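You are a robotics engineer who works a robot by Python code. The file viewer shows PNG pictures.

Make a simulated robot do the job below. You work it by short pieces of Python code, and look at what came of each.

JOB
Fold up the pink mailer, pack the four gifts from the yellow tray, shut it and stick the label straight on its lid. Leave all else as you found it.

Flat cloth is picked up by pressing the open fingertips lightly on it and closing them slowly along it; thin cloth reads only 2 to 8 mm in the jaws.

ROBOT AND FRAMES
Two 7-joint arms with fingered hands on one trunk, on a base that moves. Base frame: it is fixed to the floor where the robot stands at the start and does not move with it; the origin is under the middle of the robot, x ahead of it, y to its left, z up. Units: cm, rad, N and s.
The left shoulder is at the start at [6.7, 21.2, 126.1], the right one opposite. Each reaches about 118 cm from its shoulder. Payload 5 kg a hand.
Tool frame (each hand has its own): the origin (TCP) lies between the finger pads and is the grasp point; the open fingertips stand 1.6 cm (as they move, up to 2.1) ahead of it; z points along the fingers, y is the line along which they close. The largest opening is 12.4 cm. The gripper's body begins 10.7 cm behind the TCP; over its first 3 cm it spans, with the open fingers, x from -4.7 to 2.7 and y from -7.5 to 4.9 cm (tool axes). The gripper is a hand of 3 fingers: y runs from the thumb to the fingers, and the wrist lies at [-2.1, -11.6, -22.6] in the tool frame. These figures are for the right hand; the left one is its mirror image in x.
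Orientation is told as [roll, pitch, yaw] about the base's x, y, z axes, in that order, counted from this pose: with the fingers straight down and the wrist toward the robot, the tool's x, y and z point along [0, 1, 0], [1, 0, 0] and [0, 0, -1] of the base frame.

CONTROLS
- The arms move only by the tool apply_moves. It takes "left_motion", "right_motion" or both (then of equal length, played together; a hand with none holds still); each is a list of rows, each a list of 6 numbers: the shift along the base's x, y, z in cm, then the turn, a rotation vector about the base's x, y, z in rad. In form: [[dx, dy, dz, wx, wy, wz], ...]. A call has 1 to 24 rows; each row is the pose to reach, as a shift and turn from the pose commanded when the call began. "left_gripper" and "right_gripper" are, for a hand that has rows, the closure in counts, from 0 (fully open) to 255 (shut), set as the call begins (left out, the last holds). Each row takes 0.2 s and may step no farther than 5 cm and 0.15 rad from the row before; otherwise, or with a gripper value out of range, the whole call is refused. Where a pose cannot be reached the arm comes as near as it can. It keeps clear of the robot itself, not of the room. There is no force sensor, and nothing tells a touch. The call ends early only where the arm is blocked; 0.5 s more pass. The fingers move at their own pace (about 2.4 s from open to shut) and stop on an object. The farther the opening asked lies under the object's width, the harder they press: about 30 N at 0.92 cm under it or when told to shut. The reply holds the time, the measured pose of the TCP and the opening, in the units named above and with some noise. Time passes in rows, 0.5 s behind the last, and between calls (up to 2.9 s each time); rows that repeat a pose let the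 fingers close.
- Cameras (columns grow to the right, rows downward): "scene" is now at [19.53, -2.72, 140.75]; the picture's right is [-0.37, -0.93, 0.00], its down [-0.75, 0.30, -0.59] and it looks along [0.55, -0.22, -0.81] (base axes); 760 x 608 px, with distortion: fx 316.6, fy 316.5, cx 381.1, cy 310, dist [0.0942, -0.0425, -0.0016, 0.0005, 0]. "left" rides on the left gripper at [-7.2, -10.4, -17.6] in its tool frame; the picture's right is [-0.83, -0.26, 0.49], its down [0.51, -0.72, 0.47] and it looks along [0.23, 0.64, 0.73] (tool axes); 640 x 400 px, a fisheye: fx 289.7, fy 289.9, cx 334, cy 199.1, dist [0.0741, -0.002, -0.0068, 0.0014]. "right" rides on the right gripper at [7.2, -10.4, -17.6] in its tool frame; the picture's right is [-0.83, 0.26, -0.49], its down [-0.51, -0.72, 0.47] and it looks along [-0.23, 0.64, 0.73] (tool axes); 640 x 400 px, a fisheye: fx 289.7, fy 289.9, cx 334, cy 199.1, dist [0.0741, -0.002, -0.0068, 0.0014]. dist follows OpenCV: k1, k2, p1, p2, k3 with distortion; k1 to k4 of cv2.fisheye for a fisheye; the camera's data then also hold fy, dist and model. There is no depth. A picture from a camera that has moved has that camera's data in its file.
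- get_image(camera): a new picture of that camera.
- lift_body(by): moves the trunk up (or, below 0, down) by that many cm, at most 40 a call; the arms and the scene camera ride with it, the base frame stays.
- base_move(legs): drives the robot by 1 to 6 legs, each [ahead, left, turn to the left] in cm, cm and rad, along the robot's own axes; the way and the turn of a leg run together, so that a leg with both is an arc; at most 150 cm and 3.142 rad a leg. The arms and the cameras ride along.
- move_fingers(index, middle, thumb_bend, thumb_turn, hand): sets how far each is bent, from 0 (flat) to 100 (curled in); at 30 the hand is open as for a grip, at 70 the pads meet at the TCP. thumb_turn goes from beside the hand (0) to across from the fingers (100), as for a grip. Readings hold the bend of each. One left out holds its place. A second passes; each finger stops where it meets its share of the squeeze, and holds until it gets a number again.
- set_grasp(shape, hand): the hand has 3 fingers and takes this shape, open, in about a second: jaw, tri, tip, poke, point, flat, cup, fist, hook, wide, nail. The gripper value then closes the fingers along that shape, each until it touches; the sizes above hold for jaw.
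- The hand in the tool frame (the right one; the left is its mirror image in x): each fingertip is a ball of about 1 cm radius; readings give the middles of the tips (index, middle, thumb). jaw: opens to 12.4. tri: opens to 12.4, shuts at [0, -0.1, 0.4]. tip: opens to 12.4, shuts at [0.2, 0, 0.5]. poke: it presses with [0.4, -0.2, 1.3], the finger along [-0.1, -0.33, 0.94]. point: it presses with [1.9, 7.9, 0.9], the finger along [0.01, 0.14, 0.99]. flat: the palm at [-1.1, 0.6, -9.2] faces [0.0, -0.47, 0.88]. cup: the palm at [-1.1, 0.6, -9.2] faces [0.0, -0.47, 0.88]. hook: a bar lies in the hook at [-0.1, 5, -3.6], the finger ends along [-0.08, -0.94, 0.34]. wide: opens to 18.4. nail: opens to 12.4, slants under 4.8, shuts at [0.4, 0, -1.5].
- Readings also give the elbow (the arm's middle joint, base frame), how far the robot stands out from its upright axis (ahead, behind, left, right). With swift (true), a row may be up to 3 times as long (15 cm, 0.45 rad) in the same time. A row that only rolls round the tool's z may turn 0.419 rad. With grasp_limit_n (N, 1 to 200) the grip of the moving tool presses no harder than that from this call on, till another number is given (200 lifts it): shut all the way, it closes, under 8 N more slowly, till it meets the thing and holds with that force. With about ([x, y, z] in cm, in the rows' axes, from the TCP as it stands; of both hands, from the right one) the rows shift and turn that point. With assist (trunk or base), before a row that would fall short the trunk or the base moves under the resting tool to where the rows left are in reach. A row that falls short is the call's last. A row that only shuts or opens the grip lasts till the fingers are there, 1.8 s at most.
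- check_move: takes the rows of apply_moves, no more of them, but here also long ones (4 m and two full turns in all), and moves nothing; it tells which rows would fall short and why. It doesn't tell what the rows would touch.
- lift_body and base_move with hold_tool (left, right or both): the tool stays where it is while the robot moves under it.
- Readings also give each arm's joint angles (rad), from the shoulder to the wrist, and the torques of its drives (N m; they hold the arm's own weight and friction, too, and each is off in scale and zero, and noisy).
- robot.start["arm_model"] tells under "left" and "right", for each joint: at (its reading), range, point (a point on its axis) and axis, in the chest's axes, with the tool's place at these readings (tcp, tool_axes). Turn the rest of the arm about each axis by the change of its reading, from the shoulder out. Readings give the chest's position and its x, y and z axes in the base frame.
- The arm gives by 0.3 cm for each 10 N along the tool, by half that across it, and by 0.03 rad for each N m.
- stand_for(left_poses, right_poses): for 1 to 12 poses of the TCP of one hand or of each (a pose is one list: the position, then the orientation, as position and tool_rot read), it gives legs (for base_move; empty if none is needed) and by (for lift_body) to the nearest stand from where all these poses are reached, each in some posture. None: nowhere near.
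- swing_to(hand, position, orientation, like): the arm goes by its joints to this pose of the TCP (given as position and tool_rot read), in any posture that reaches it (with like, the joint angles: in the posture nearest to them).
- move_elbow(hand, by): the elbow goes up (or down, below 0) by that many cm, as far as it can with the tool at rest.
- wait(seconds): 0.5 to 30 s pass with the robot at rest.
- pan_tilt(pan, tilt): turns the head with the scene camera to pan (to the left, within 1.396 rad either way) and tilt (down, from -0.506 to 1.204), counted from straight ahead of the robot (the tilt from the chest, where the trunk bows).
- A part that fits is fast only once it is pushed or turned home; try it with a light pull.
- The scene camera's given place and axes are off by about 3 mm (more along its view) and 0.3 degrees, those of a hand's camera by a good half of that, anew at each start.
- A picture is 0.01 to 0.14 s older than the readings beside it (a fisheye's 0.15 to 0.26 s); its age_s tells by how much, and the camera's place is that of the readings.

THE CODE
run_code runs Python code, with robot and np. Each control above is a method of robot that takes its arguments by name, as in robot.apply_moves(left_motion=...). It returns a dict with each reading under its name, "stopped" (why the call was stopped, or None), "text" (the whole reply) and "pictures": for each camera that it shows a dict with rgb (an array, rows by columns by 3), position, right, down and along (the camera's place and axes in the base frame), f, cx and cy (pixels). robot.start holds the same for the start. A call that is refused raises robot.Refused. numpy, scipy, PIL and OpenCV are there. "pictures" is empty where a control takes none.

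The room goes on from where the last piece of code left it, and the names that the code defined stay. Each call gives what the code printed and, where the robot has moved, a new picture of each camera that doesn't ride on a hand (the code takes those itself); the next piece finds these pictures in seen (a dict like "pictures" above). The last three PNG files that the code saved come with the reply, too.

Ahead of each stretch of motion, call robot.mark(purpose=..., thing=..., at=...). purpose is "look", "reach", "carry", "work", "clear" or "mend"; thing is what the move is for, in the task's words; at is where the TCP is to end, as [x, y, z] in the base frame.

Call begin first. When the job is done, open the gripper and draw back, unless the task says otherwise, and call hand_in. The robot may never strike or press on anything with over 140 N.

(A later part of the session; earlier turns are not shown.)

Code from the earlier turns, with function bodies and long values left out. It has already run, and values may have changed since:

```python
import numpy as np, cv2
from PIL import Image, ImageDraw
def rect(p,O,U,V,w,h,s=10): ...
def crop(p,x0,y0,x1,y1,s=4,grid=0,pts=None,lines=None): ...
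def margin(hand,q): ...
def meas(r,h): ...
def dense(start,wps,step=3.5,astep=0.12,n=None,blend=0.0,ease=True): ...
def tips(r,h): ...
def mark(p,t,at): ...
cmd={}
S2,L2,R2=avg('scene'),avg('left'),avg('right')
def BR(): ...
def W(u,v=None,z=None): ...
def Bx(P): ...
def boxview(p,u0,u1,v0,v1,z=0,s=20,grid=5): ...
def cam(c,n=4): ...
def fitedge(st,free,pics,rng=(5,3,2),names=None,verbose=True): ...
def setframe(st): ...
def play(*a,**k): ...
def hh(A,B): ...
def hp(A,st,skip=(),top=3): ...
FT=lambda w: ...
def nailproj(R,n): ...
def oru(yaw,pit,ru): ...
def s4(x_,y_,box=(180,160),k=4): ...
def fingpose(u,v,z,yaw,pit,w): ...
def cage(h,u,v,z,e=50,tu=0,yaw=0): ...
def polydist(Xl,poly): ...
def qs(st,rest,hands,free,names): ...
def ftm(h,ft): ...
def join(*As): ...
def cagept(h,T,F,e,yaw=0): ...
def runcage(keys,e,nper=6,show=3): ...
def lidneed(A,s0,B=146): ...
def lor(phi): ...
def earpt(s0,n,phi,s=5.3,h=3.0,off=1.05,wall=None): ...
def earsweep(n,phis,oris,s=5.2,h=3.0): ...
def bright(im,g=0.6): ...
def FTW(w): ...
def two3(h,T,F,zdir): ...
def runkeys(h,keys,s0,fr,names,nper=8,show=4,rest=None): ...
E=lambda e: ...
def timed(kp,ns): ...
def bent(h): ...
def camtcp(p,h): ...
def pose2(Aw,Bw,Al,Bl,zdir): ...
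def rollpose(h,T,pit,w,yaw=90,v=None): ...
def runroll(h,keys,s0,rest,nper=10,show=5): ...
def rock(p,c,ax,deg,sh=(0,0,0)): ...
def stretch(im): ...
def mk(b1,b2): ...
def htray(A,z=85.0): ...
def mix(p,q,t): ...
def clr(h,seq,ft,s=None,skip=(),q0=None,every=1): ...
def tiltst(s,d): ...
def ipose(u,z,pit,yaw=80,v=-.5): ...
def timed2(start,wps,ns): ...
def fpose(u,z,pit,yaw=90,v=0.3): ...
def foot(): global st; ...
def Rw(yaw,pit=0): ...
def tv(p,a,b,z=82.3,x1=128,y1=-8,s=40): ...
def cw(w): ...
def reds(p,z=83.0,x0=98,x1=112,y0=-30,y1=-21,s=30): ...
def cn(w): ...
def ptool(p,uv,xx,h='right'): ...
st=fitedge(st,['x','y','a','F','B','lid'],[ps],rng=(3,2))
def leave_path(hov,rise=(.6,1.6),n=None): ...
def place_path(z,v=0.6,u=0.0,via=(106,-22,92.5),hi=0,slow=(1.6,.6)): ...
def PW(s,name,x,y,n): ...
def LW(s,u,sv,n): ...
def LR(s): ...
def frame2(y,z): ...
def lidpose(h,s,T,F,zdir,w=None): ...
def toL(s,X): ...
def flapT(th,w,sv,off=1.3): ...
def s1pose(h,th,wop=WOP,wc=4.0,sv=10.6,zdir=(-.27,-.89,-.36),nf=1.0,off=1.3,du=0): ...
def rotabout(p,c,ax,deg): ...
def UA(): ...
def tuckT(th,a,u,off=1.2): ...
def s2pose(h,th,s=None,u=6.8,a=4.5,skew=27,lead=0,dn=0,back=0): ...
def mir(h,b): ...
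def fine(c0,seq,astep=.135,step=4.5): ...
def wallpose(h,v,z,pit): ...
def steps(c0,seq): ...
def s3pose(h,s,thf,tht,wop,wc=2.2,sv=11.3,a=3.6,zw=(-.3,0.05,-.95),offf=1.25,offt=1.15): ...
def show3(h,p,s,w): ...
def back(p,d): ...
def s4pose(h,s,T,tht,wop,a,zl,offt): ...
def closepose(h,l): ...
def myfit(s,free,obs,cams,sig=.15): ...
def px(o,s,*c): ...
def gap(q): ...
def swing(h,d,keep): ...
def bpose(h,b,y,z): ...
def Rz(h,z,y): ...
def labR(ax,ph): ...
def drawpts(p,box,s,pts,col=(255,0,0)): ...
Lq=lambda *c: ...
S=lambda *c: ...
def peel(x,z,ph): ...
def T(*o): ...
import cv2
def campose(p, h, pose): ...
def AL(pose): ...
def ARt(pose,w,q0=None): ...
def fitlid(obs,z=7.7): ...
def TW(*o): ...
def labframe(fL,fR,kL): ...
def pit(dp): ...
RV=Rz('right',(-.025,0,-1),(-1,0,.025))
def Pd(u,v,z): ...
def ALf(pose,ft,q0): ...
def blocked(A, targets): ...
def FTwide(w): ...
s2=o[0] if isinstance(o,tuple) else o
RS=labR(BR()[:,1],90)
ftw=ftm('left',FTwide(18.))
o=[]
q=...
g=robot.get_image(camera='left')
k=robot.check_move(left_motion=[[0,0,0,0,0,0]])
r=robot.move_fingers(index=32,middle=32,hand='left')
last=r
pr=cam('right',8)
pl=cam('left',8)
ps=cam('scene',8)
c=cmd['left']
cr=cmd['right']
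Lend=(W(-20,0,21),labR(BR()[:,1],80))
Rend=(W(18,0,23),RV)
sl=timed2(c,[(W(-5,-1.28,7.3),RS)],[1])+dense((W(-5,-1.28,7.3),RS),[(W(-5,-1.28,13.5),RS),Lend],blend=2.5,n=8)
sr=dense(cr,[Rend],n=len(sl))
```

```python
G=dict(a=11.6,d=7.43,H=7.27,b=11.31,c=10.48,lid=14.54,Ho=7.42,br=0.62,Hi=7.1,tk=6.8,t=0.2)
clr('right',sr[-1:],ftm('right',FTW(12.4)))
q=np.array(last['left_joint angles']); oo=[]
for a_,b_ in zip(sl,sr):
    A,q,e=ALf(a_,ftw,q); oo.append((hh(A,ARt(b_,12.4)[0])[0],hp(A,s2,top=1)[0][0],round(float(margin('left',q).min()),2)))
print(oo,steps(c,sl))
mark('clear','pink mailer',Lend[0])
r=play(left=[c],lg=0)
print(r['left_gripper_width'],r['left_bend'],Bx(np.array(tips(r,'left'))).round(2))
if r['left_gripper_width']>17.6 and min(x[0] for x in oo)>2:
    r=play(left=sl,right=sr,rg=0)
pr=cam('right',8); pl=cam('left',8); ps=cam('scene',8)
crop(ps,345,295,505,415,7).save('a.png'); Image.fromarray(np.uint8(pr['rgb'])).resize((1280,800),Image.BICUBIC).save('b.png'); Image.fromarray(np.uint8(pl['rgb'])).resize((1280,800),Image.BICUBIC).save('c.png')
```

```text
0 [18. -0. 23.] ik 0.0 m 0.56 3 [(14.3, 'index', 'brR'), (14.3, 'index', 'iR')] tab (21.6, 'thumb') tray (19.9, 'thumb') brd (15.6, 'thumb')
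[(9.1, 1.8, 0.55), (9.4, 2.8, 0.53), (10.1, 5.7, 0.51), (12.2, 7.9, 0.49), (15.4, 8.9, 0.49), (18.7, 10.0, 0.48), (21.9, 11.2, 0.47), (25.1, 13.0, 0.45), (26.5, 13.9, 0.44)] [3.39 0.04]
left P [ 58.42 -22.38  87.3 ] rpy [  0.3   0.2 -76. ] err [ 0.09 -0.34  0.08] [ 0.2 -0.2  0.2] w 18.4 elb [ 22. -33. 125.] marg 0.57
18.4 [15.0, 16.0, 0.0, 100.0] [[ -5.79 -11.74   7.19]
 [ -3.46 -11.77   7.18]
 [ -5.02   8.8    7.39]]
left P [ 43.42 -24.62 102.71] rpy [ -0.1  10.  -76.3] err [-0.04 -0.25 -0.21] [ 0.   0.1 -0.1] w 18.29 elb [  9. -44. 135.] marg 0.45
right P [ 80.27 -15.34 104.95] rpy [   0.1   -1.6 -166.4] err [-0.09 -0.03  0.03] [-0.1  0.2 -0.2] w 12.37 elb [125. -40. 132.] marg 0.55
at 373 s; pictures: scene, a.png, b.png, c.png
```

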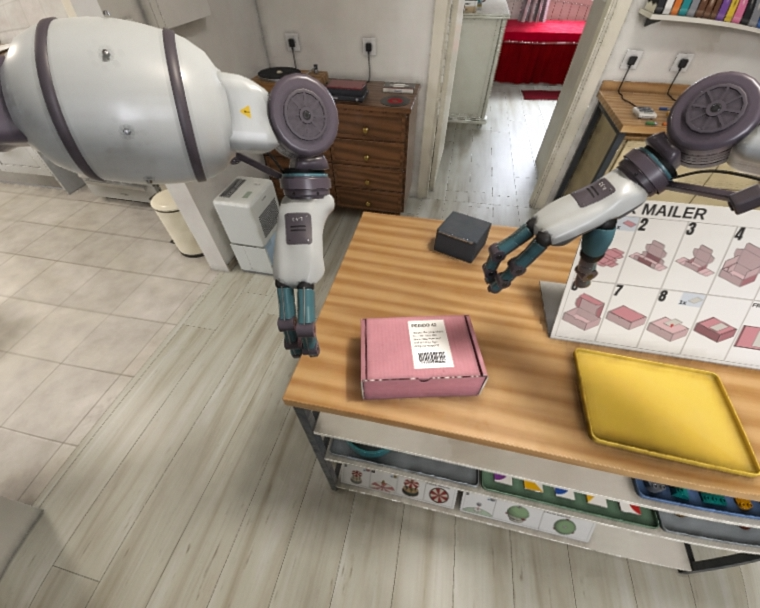

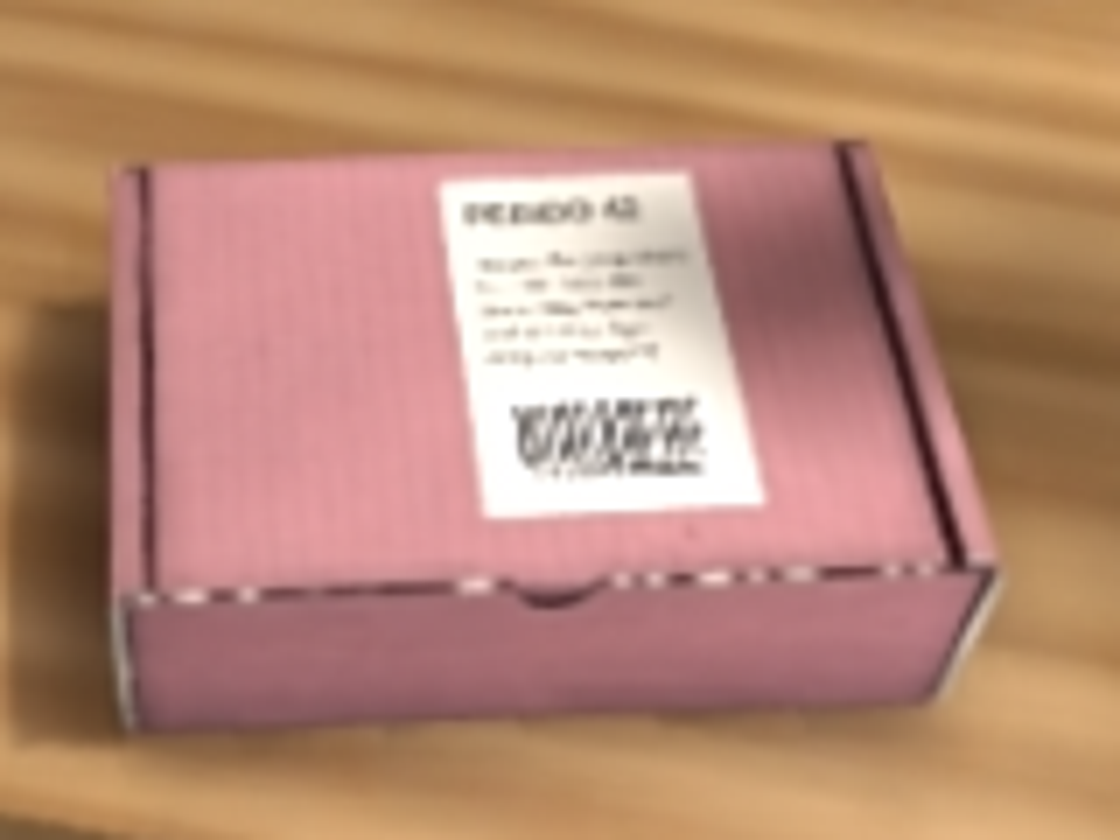

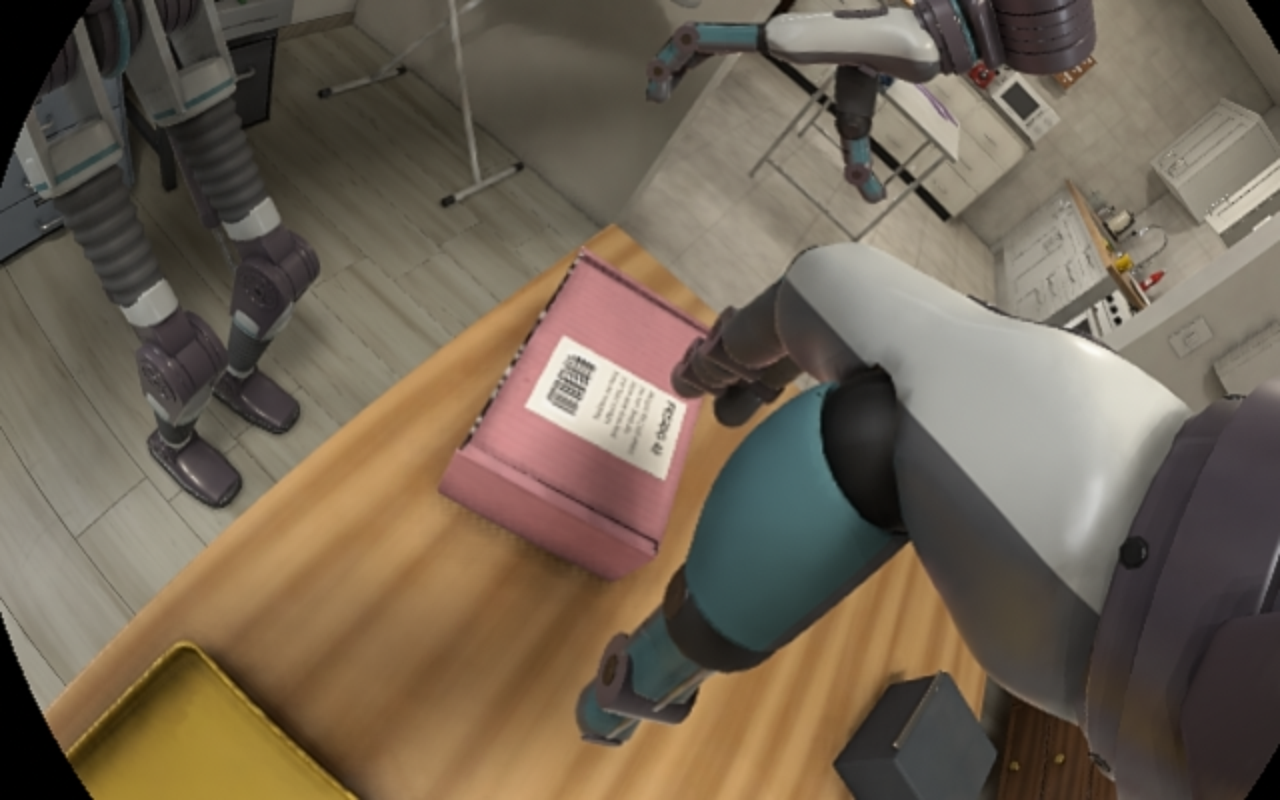

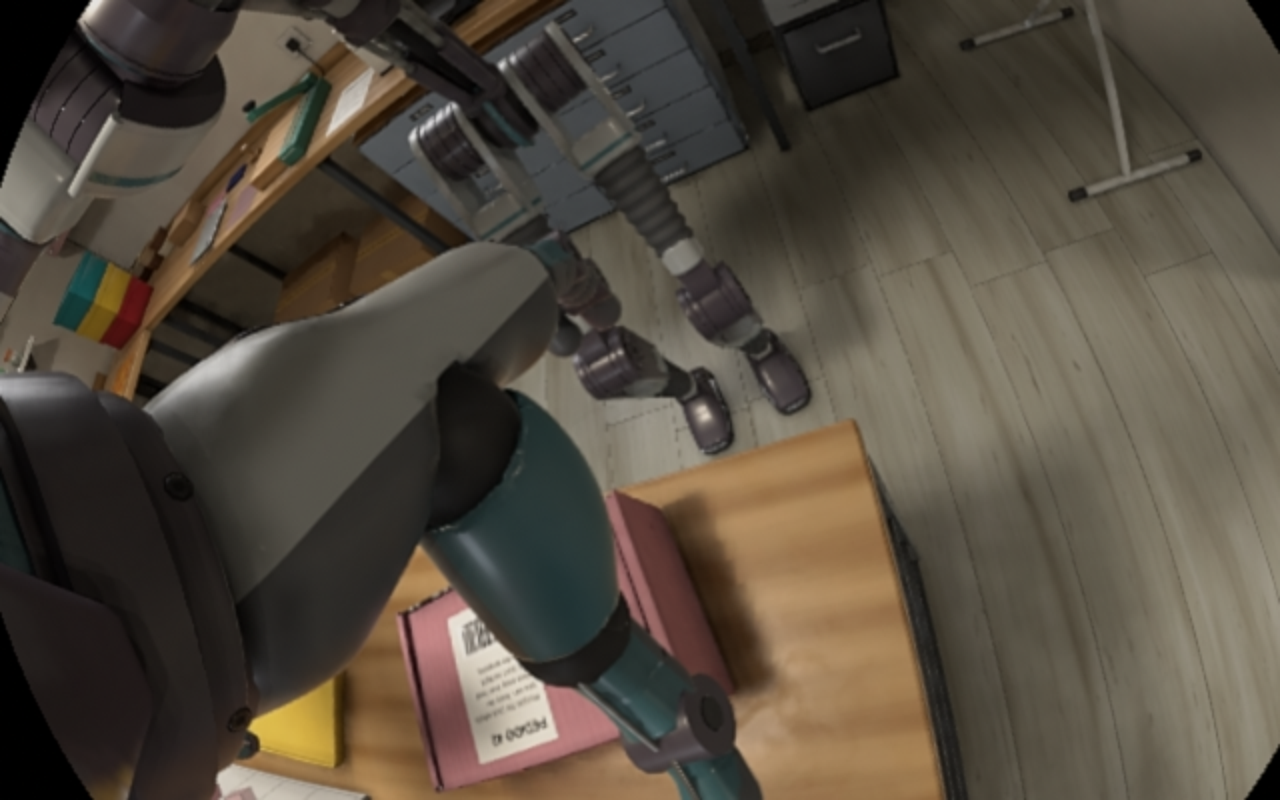

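```python
ps=cam('scene',12)
o_=fitedge(dict(s2,F=90,B=90,lid=91),['x','y','a','F','B','lid'],[ps]); s3=o_[0] if isinstance(o_,tuple) else o_
st.update(x=s3['x'],y=s3['y'],a=s3['a']); setframe(st)
for nm,p in (('scene',ps),('right',pr)):
    im=np.array(boxview(p,-12,12,-8.5,8.5,7.45,30,grid=0)).astype(float)
    m=((im[...,1]>175)&(im[...,2]>160)&(im[...,0]-im[...,1]<30)).astype(np.uint8)
    m=cv2.morphologyEx(m,cv2.MORPH_CLOSE,np.ones((9,9),np.uint8))
    cs,_=cv2.findContours(m,cv2.RETR_EXTERNAL,cv2.CHAIN_APPROX_NONE); cc=max(cs,key=cv2.contourArea)
    (cx,cy),(w_,h_),an=cv2.minAreaRect(cc); print(nm,'centre',round(cx/30-12,2),round(8.5-cy/30,2),'size',round(w_/30,2),round(h_/30,2),'angle',round((an+45)%90-45,2))
im1=boxview(ps,-13,13,-9.5,9.5,7.45,22,grid=0); im2=boxview(pr,-13,13,-9.5,9.5,7.45,22,grid=0)
cv_=Image.new('RGB',(im1.width*2,im1.height)); cv_.paste(im1,(0,0)); cv_.paste(im2,(im1.width,0)); cv_.save('a.png')
def tv(p,z): return Image.fromarray(np.uint8(rect(p,np.array([35,40,z]),np.array([1.,0,0]),np.array([0,-1.,0]),105,80,6)))
a_,b_=tv(S2,82.5),tv(ps,82.5); cv_=Image.new('RGB',(a_.width*2,a_.height)); cv_.paste(a_,(0,0)); cv_.paste(b_,(a_.width,0)); cv_.save('b.png')
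crop(pr,205,110,365,300,6).save('c.png')
```

```text
x=62.68(0.02) y=-20.99(0.02) a=14.09(0.13) F=90.07(0.62) B=89.35(0.30) lid=93.27(1.38) | n 351 med 0.35
scene centre 2.18 0.53 size 11.73 7.62 angle -0.56
right centre 2.66 0.84 size 11.57 7.59 angle -2.28
at 373 s; pictures: a.png, b.png, c.png
```

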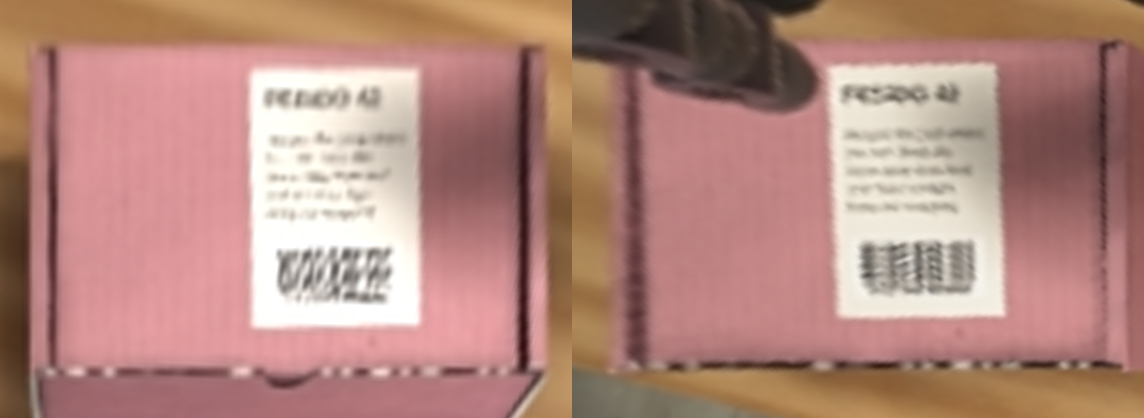

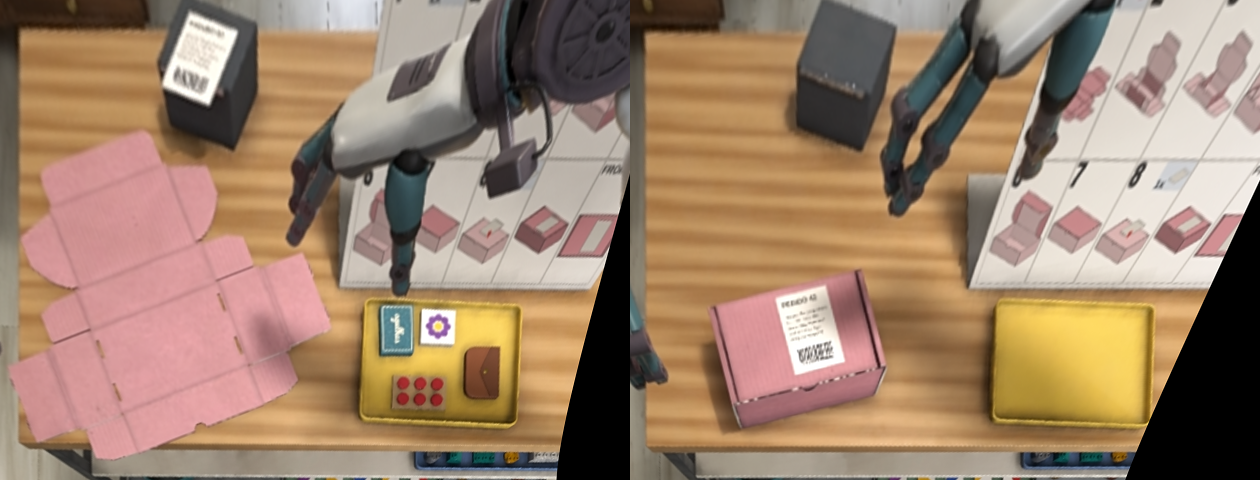

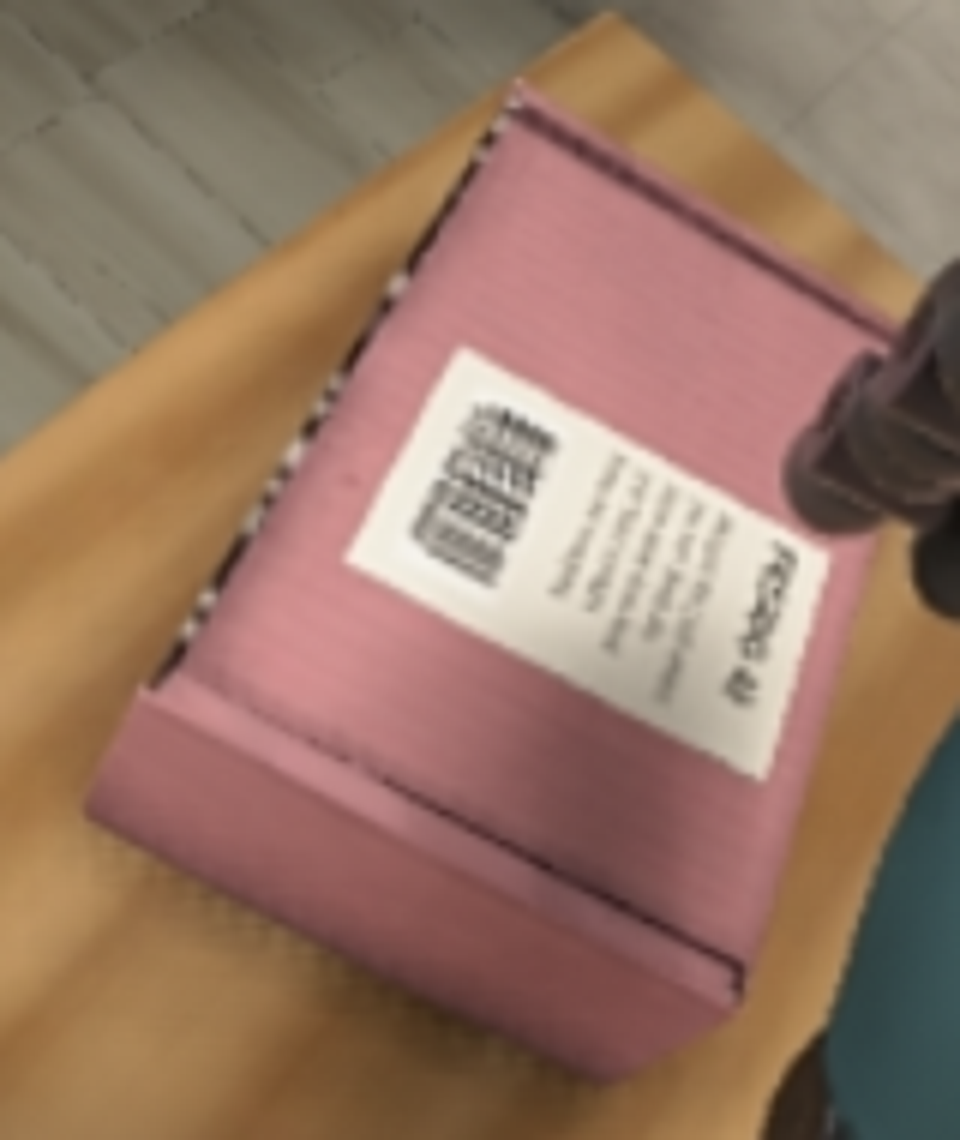

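Request:
hand_in()

```text
Handed in.
```

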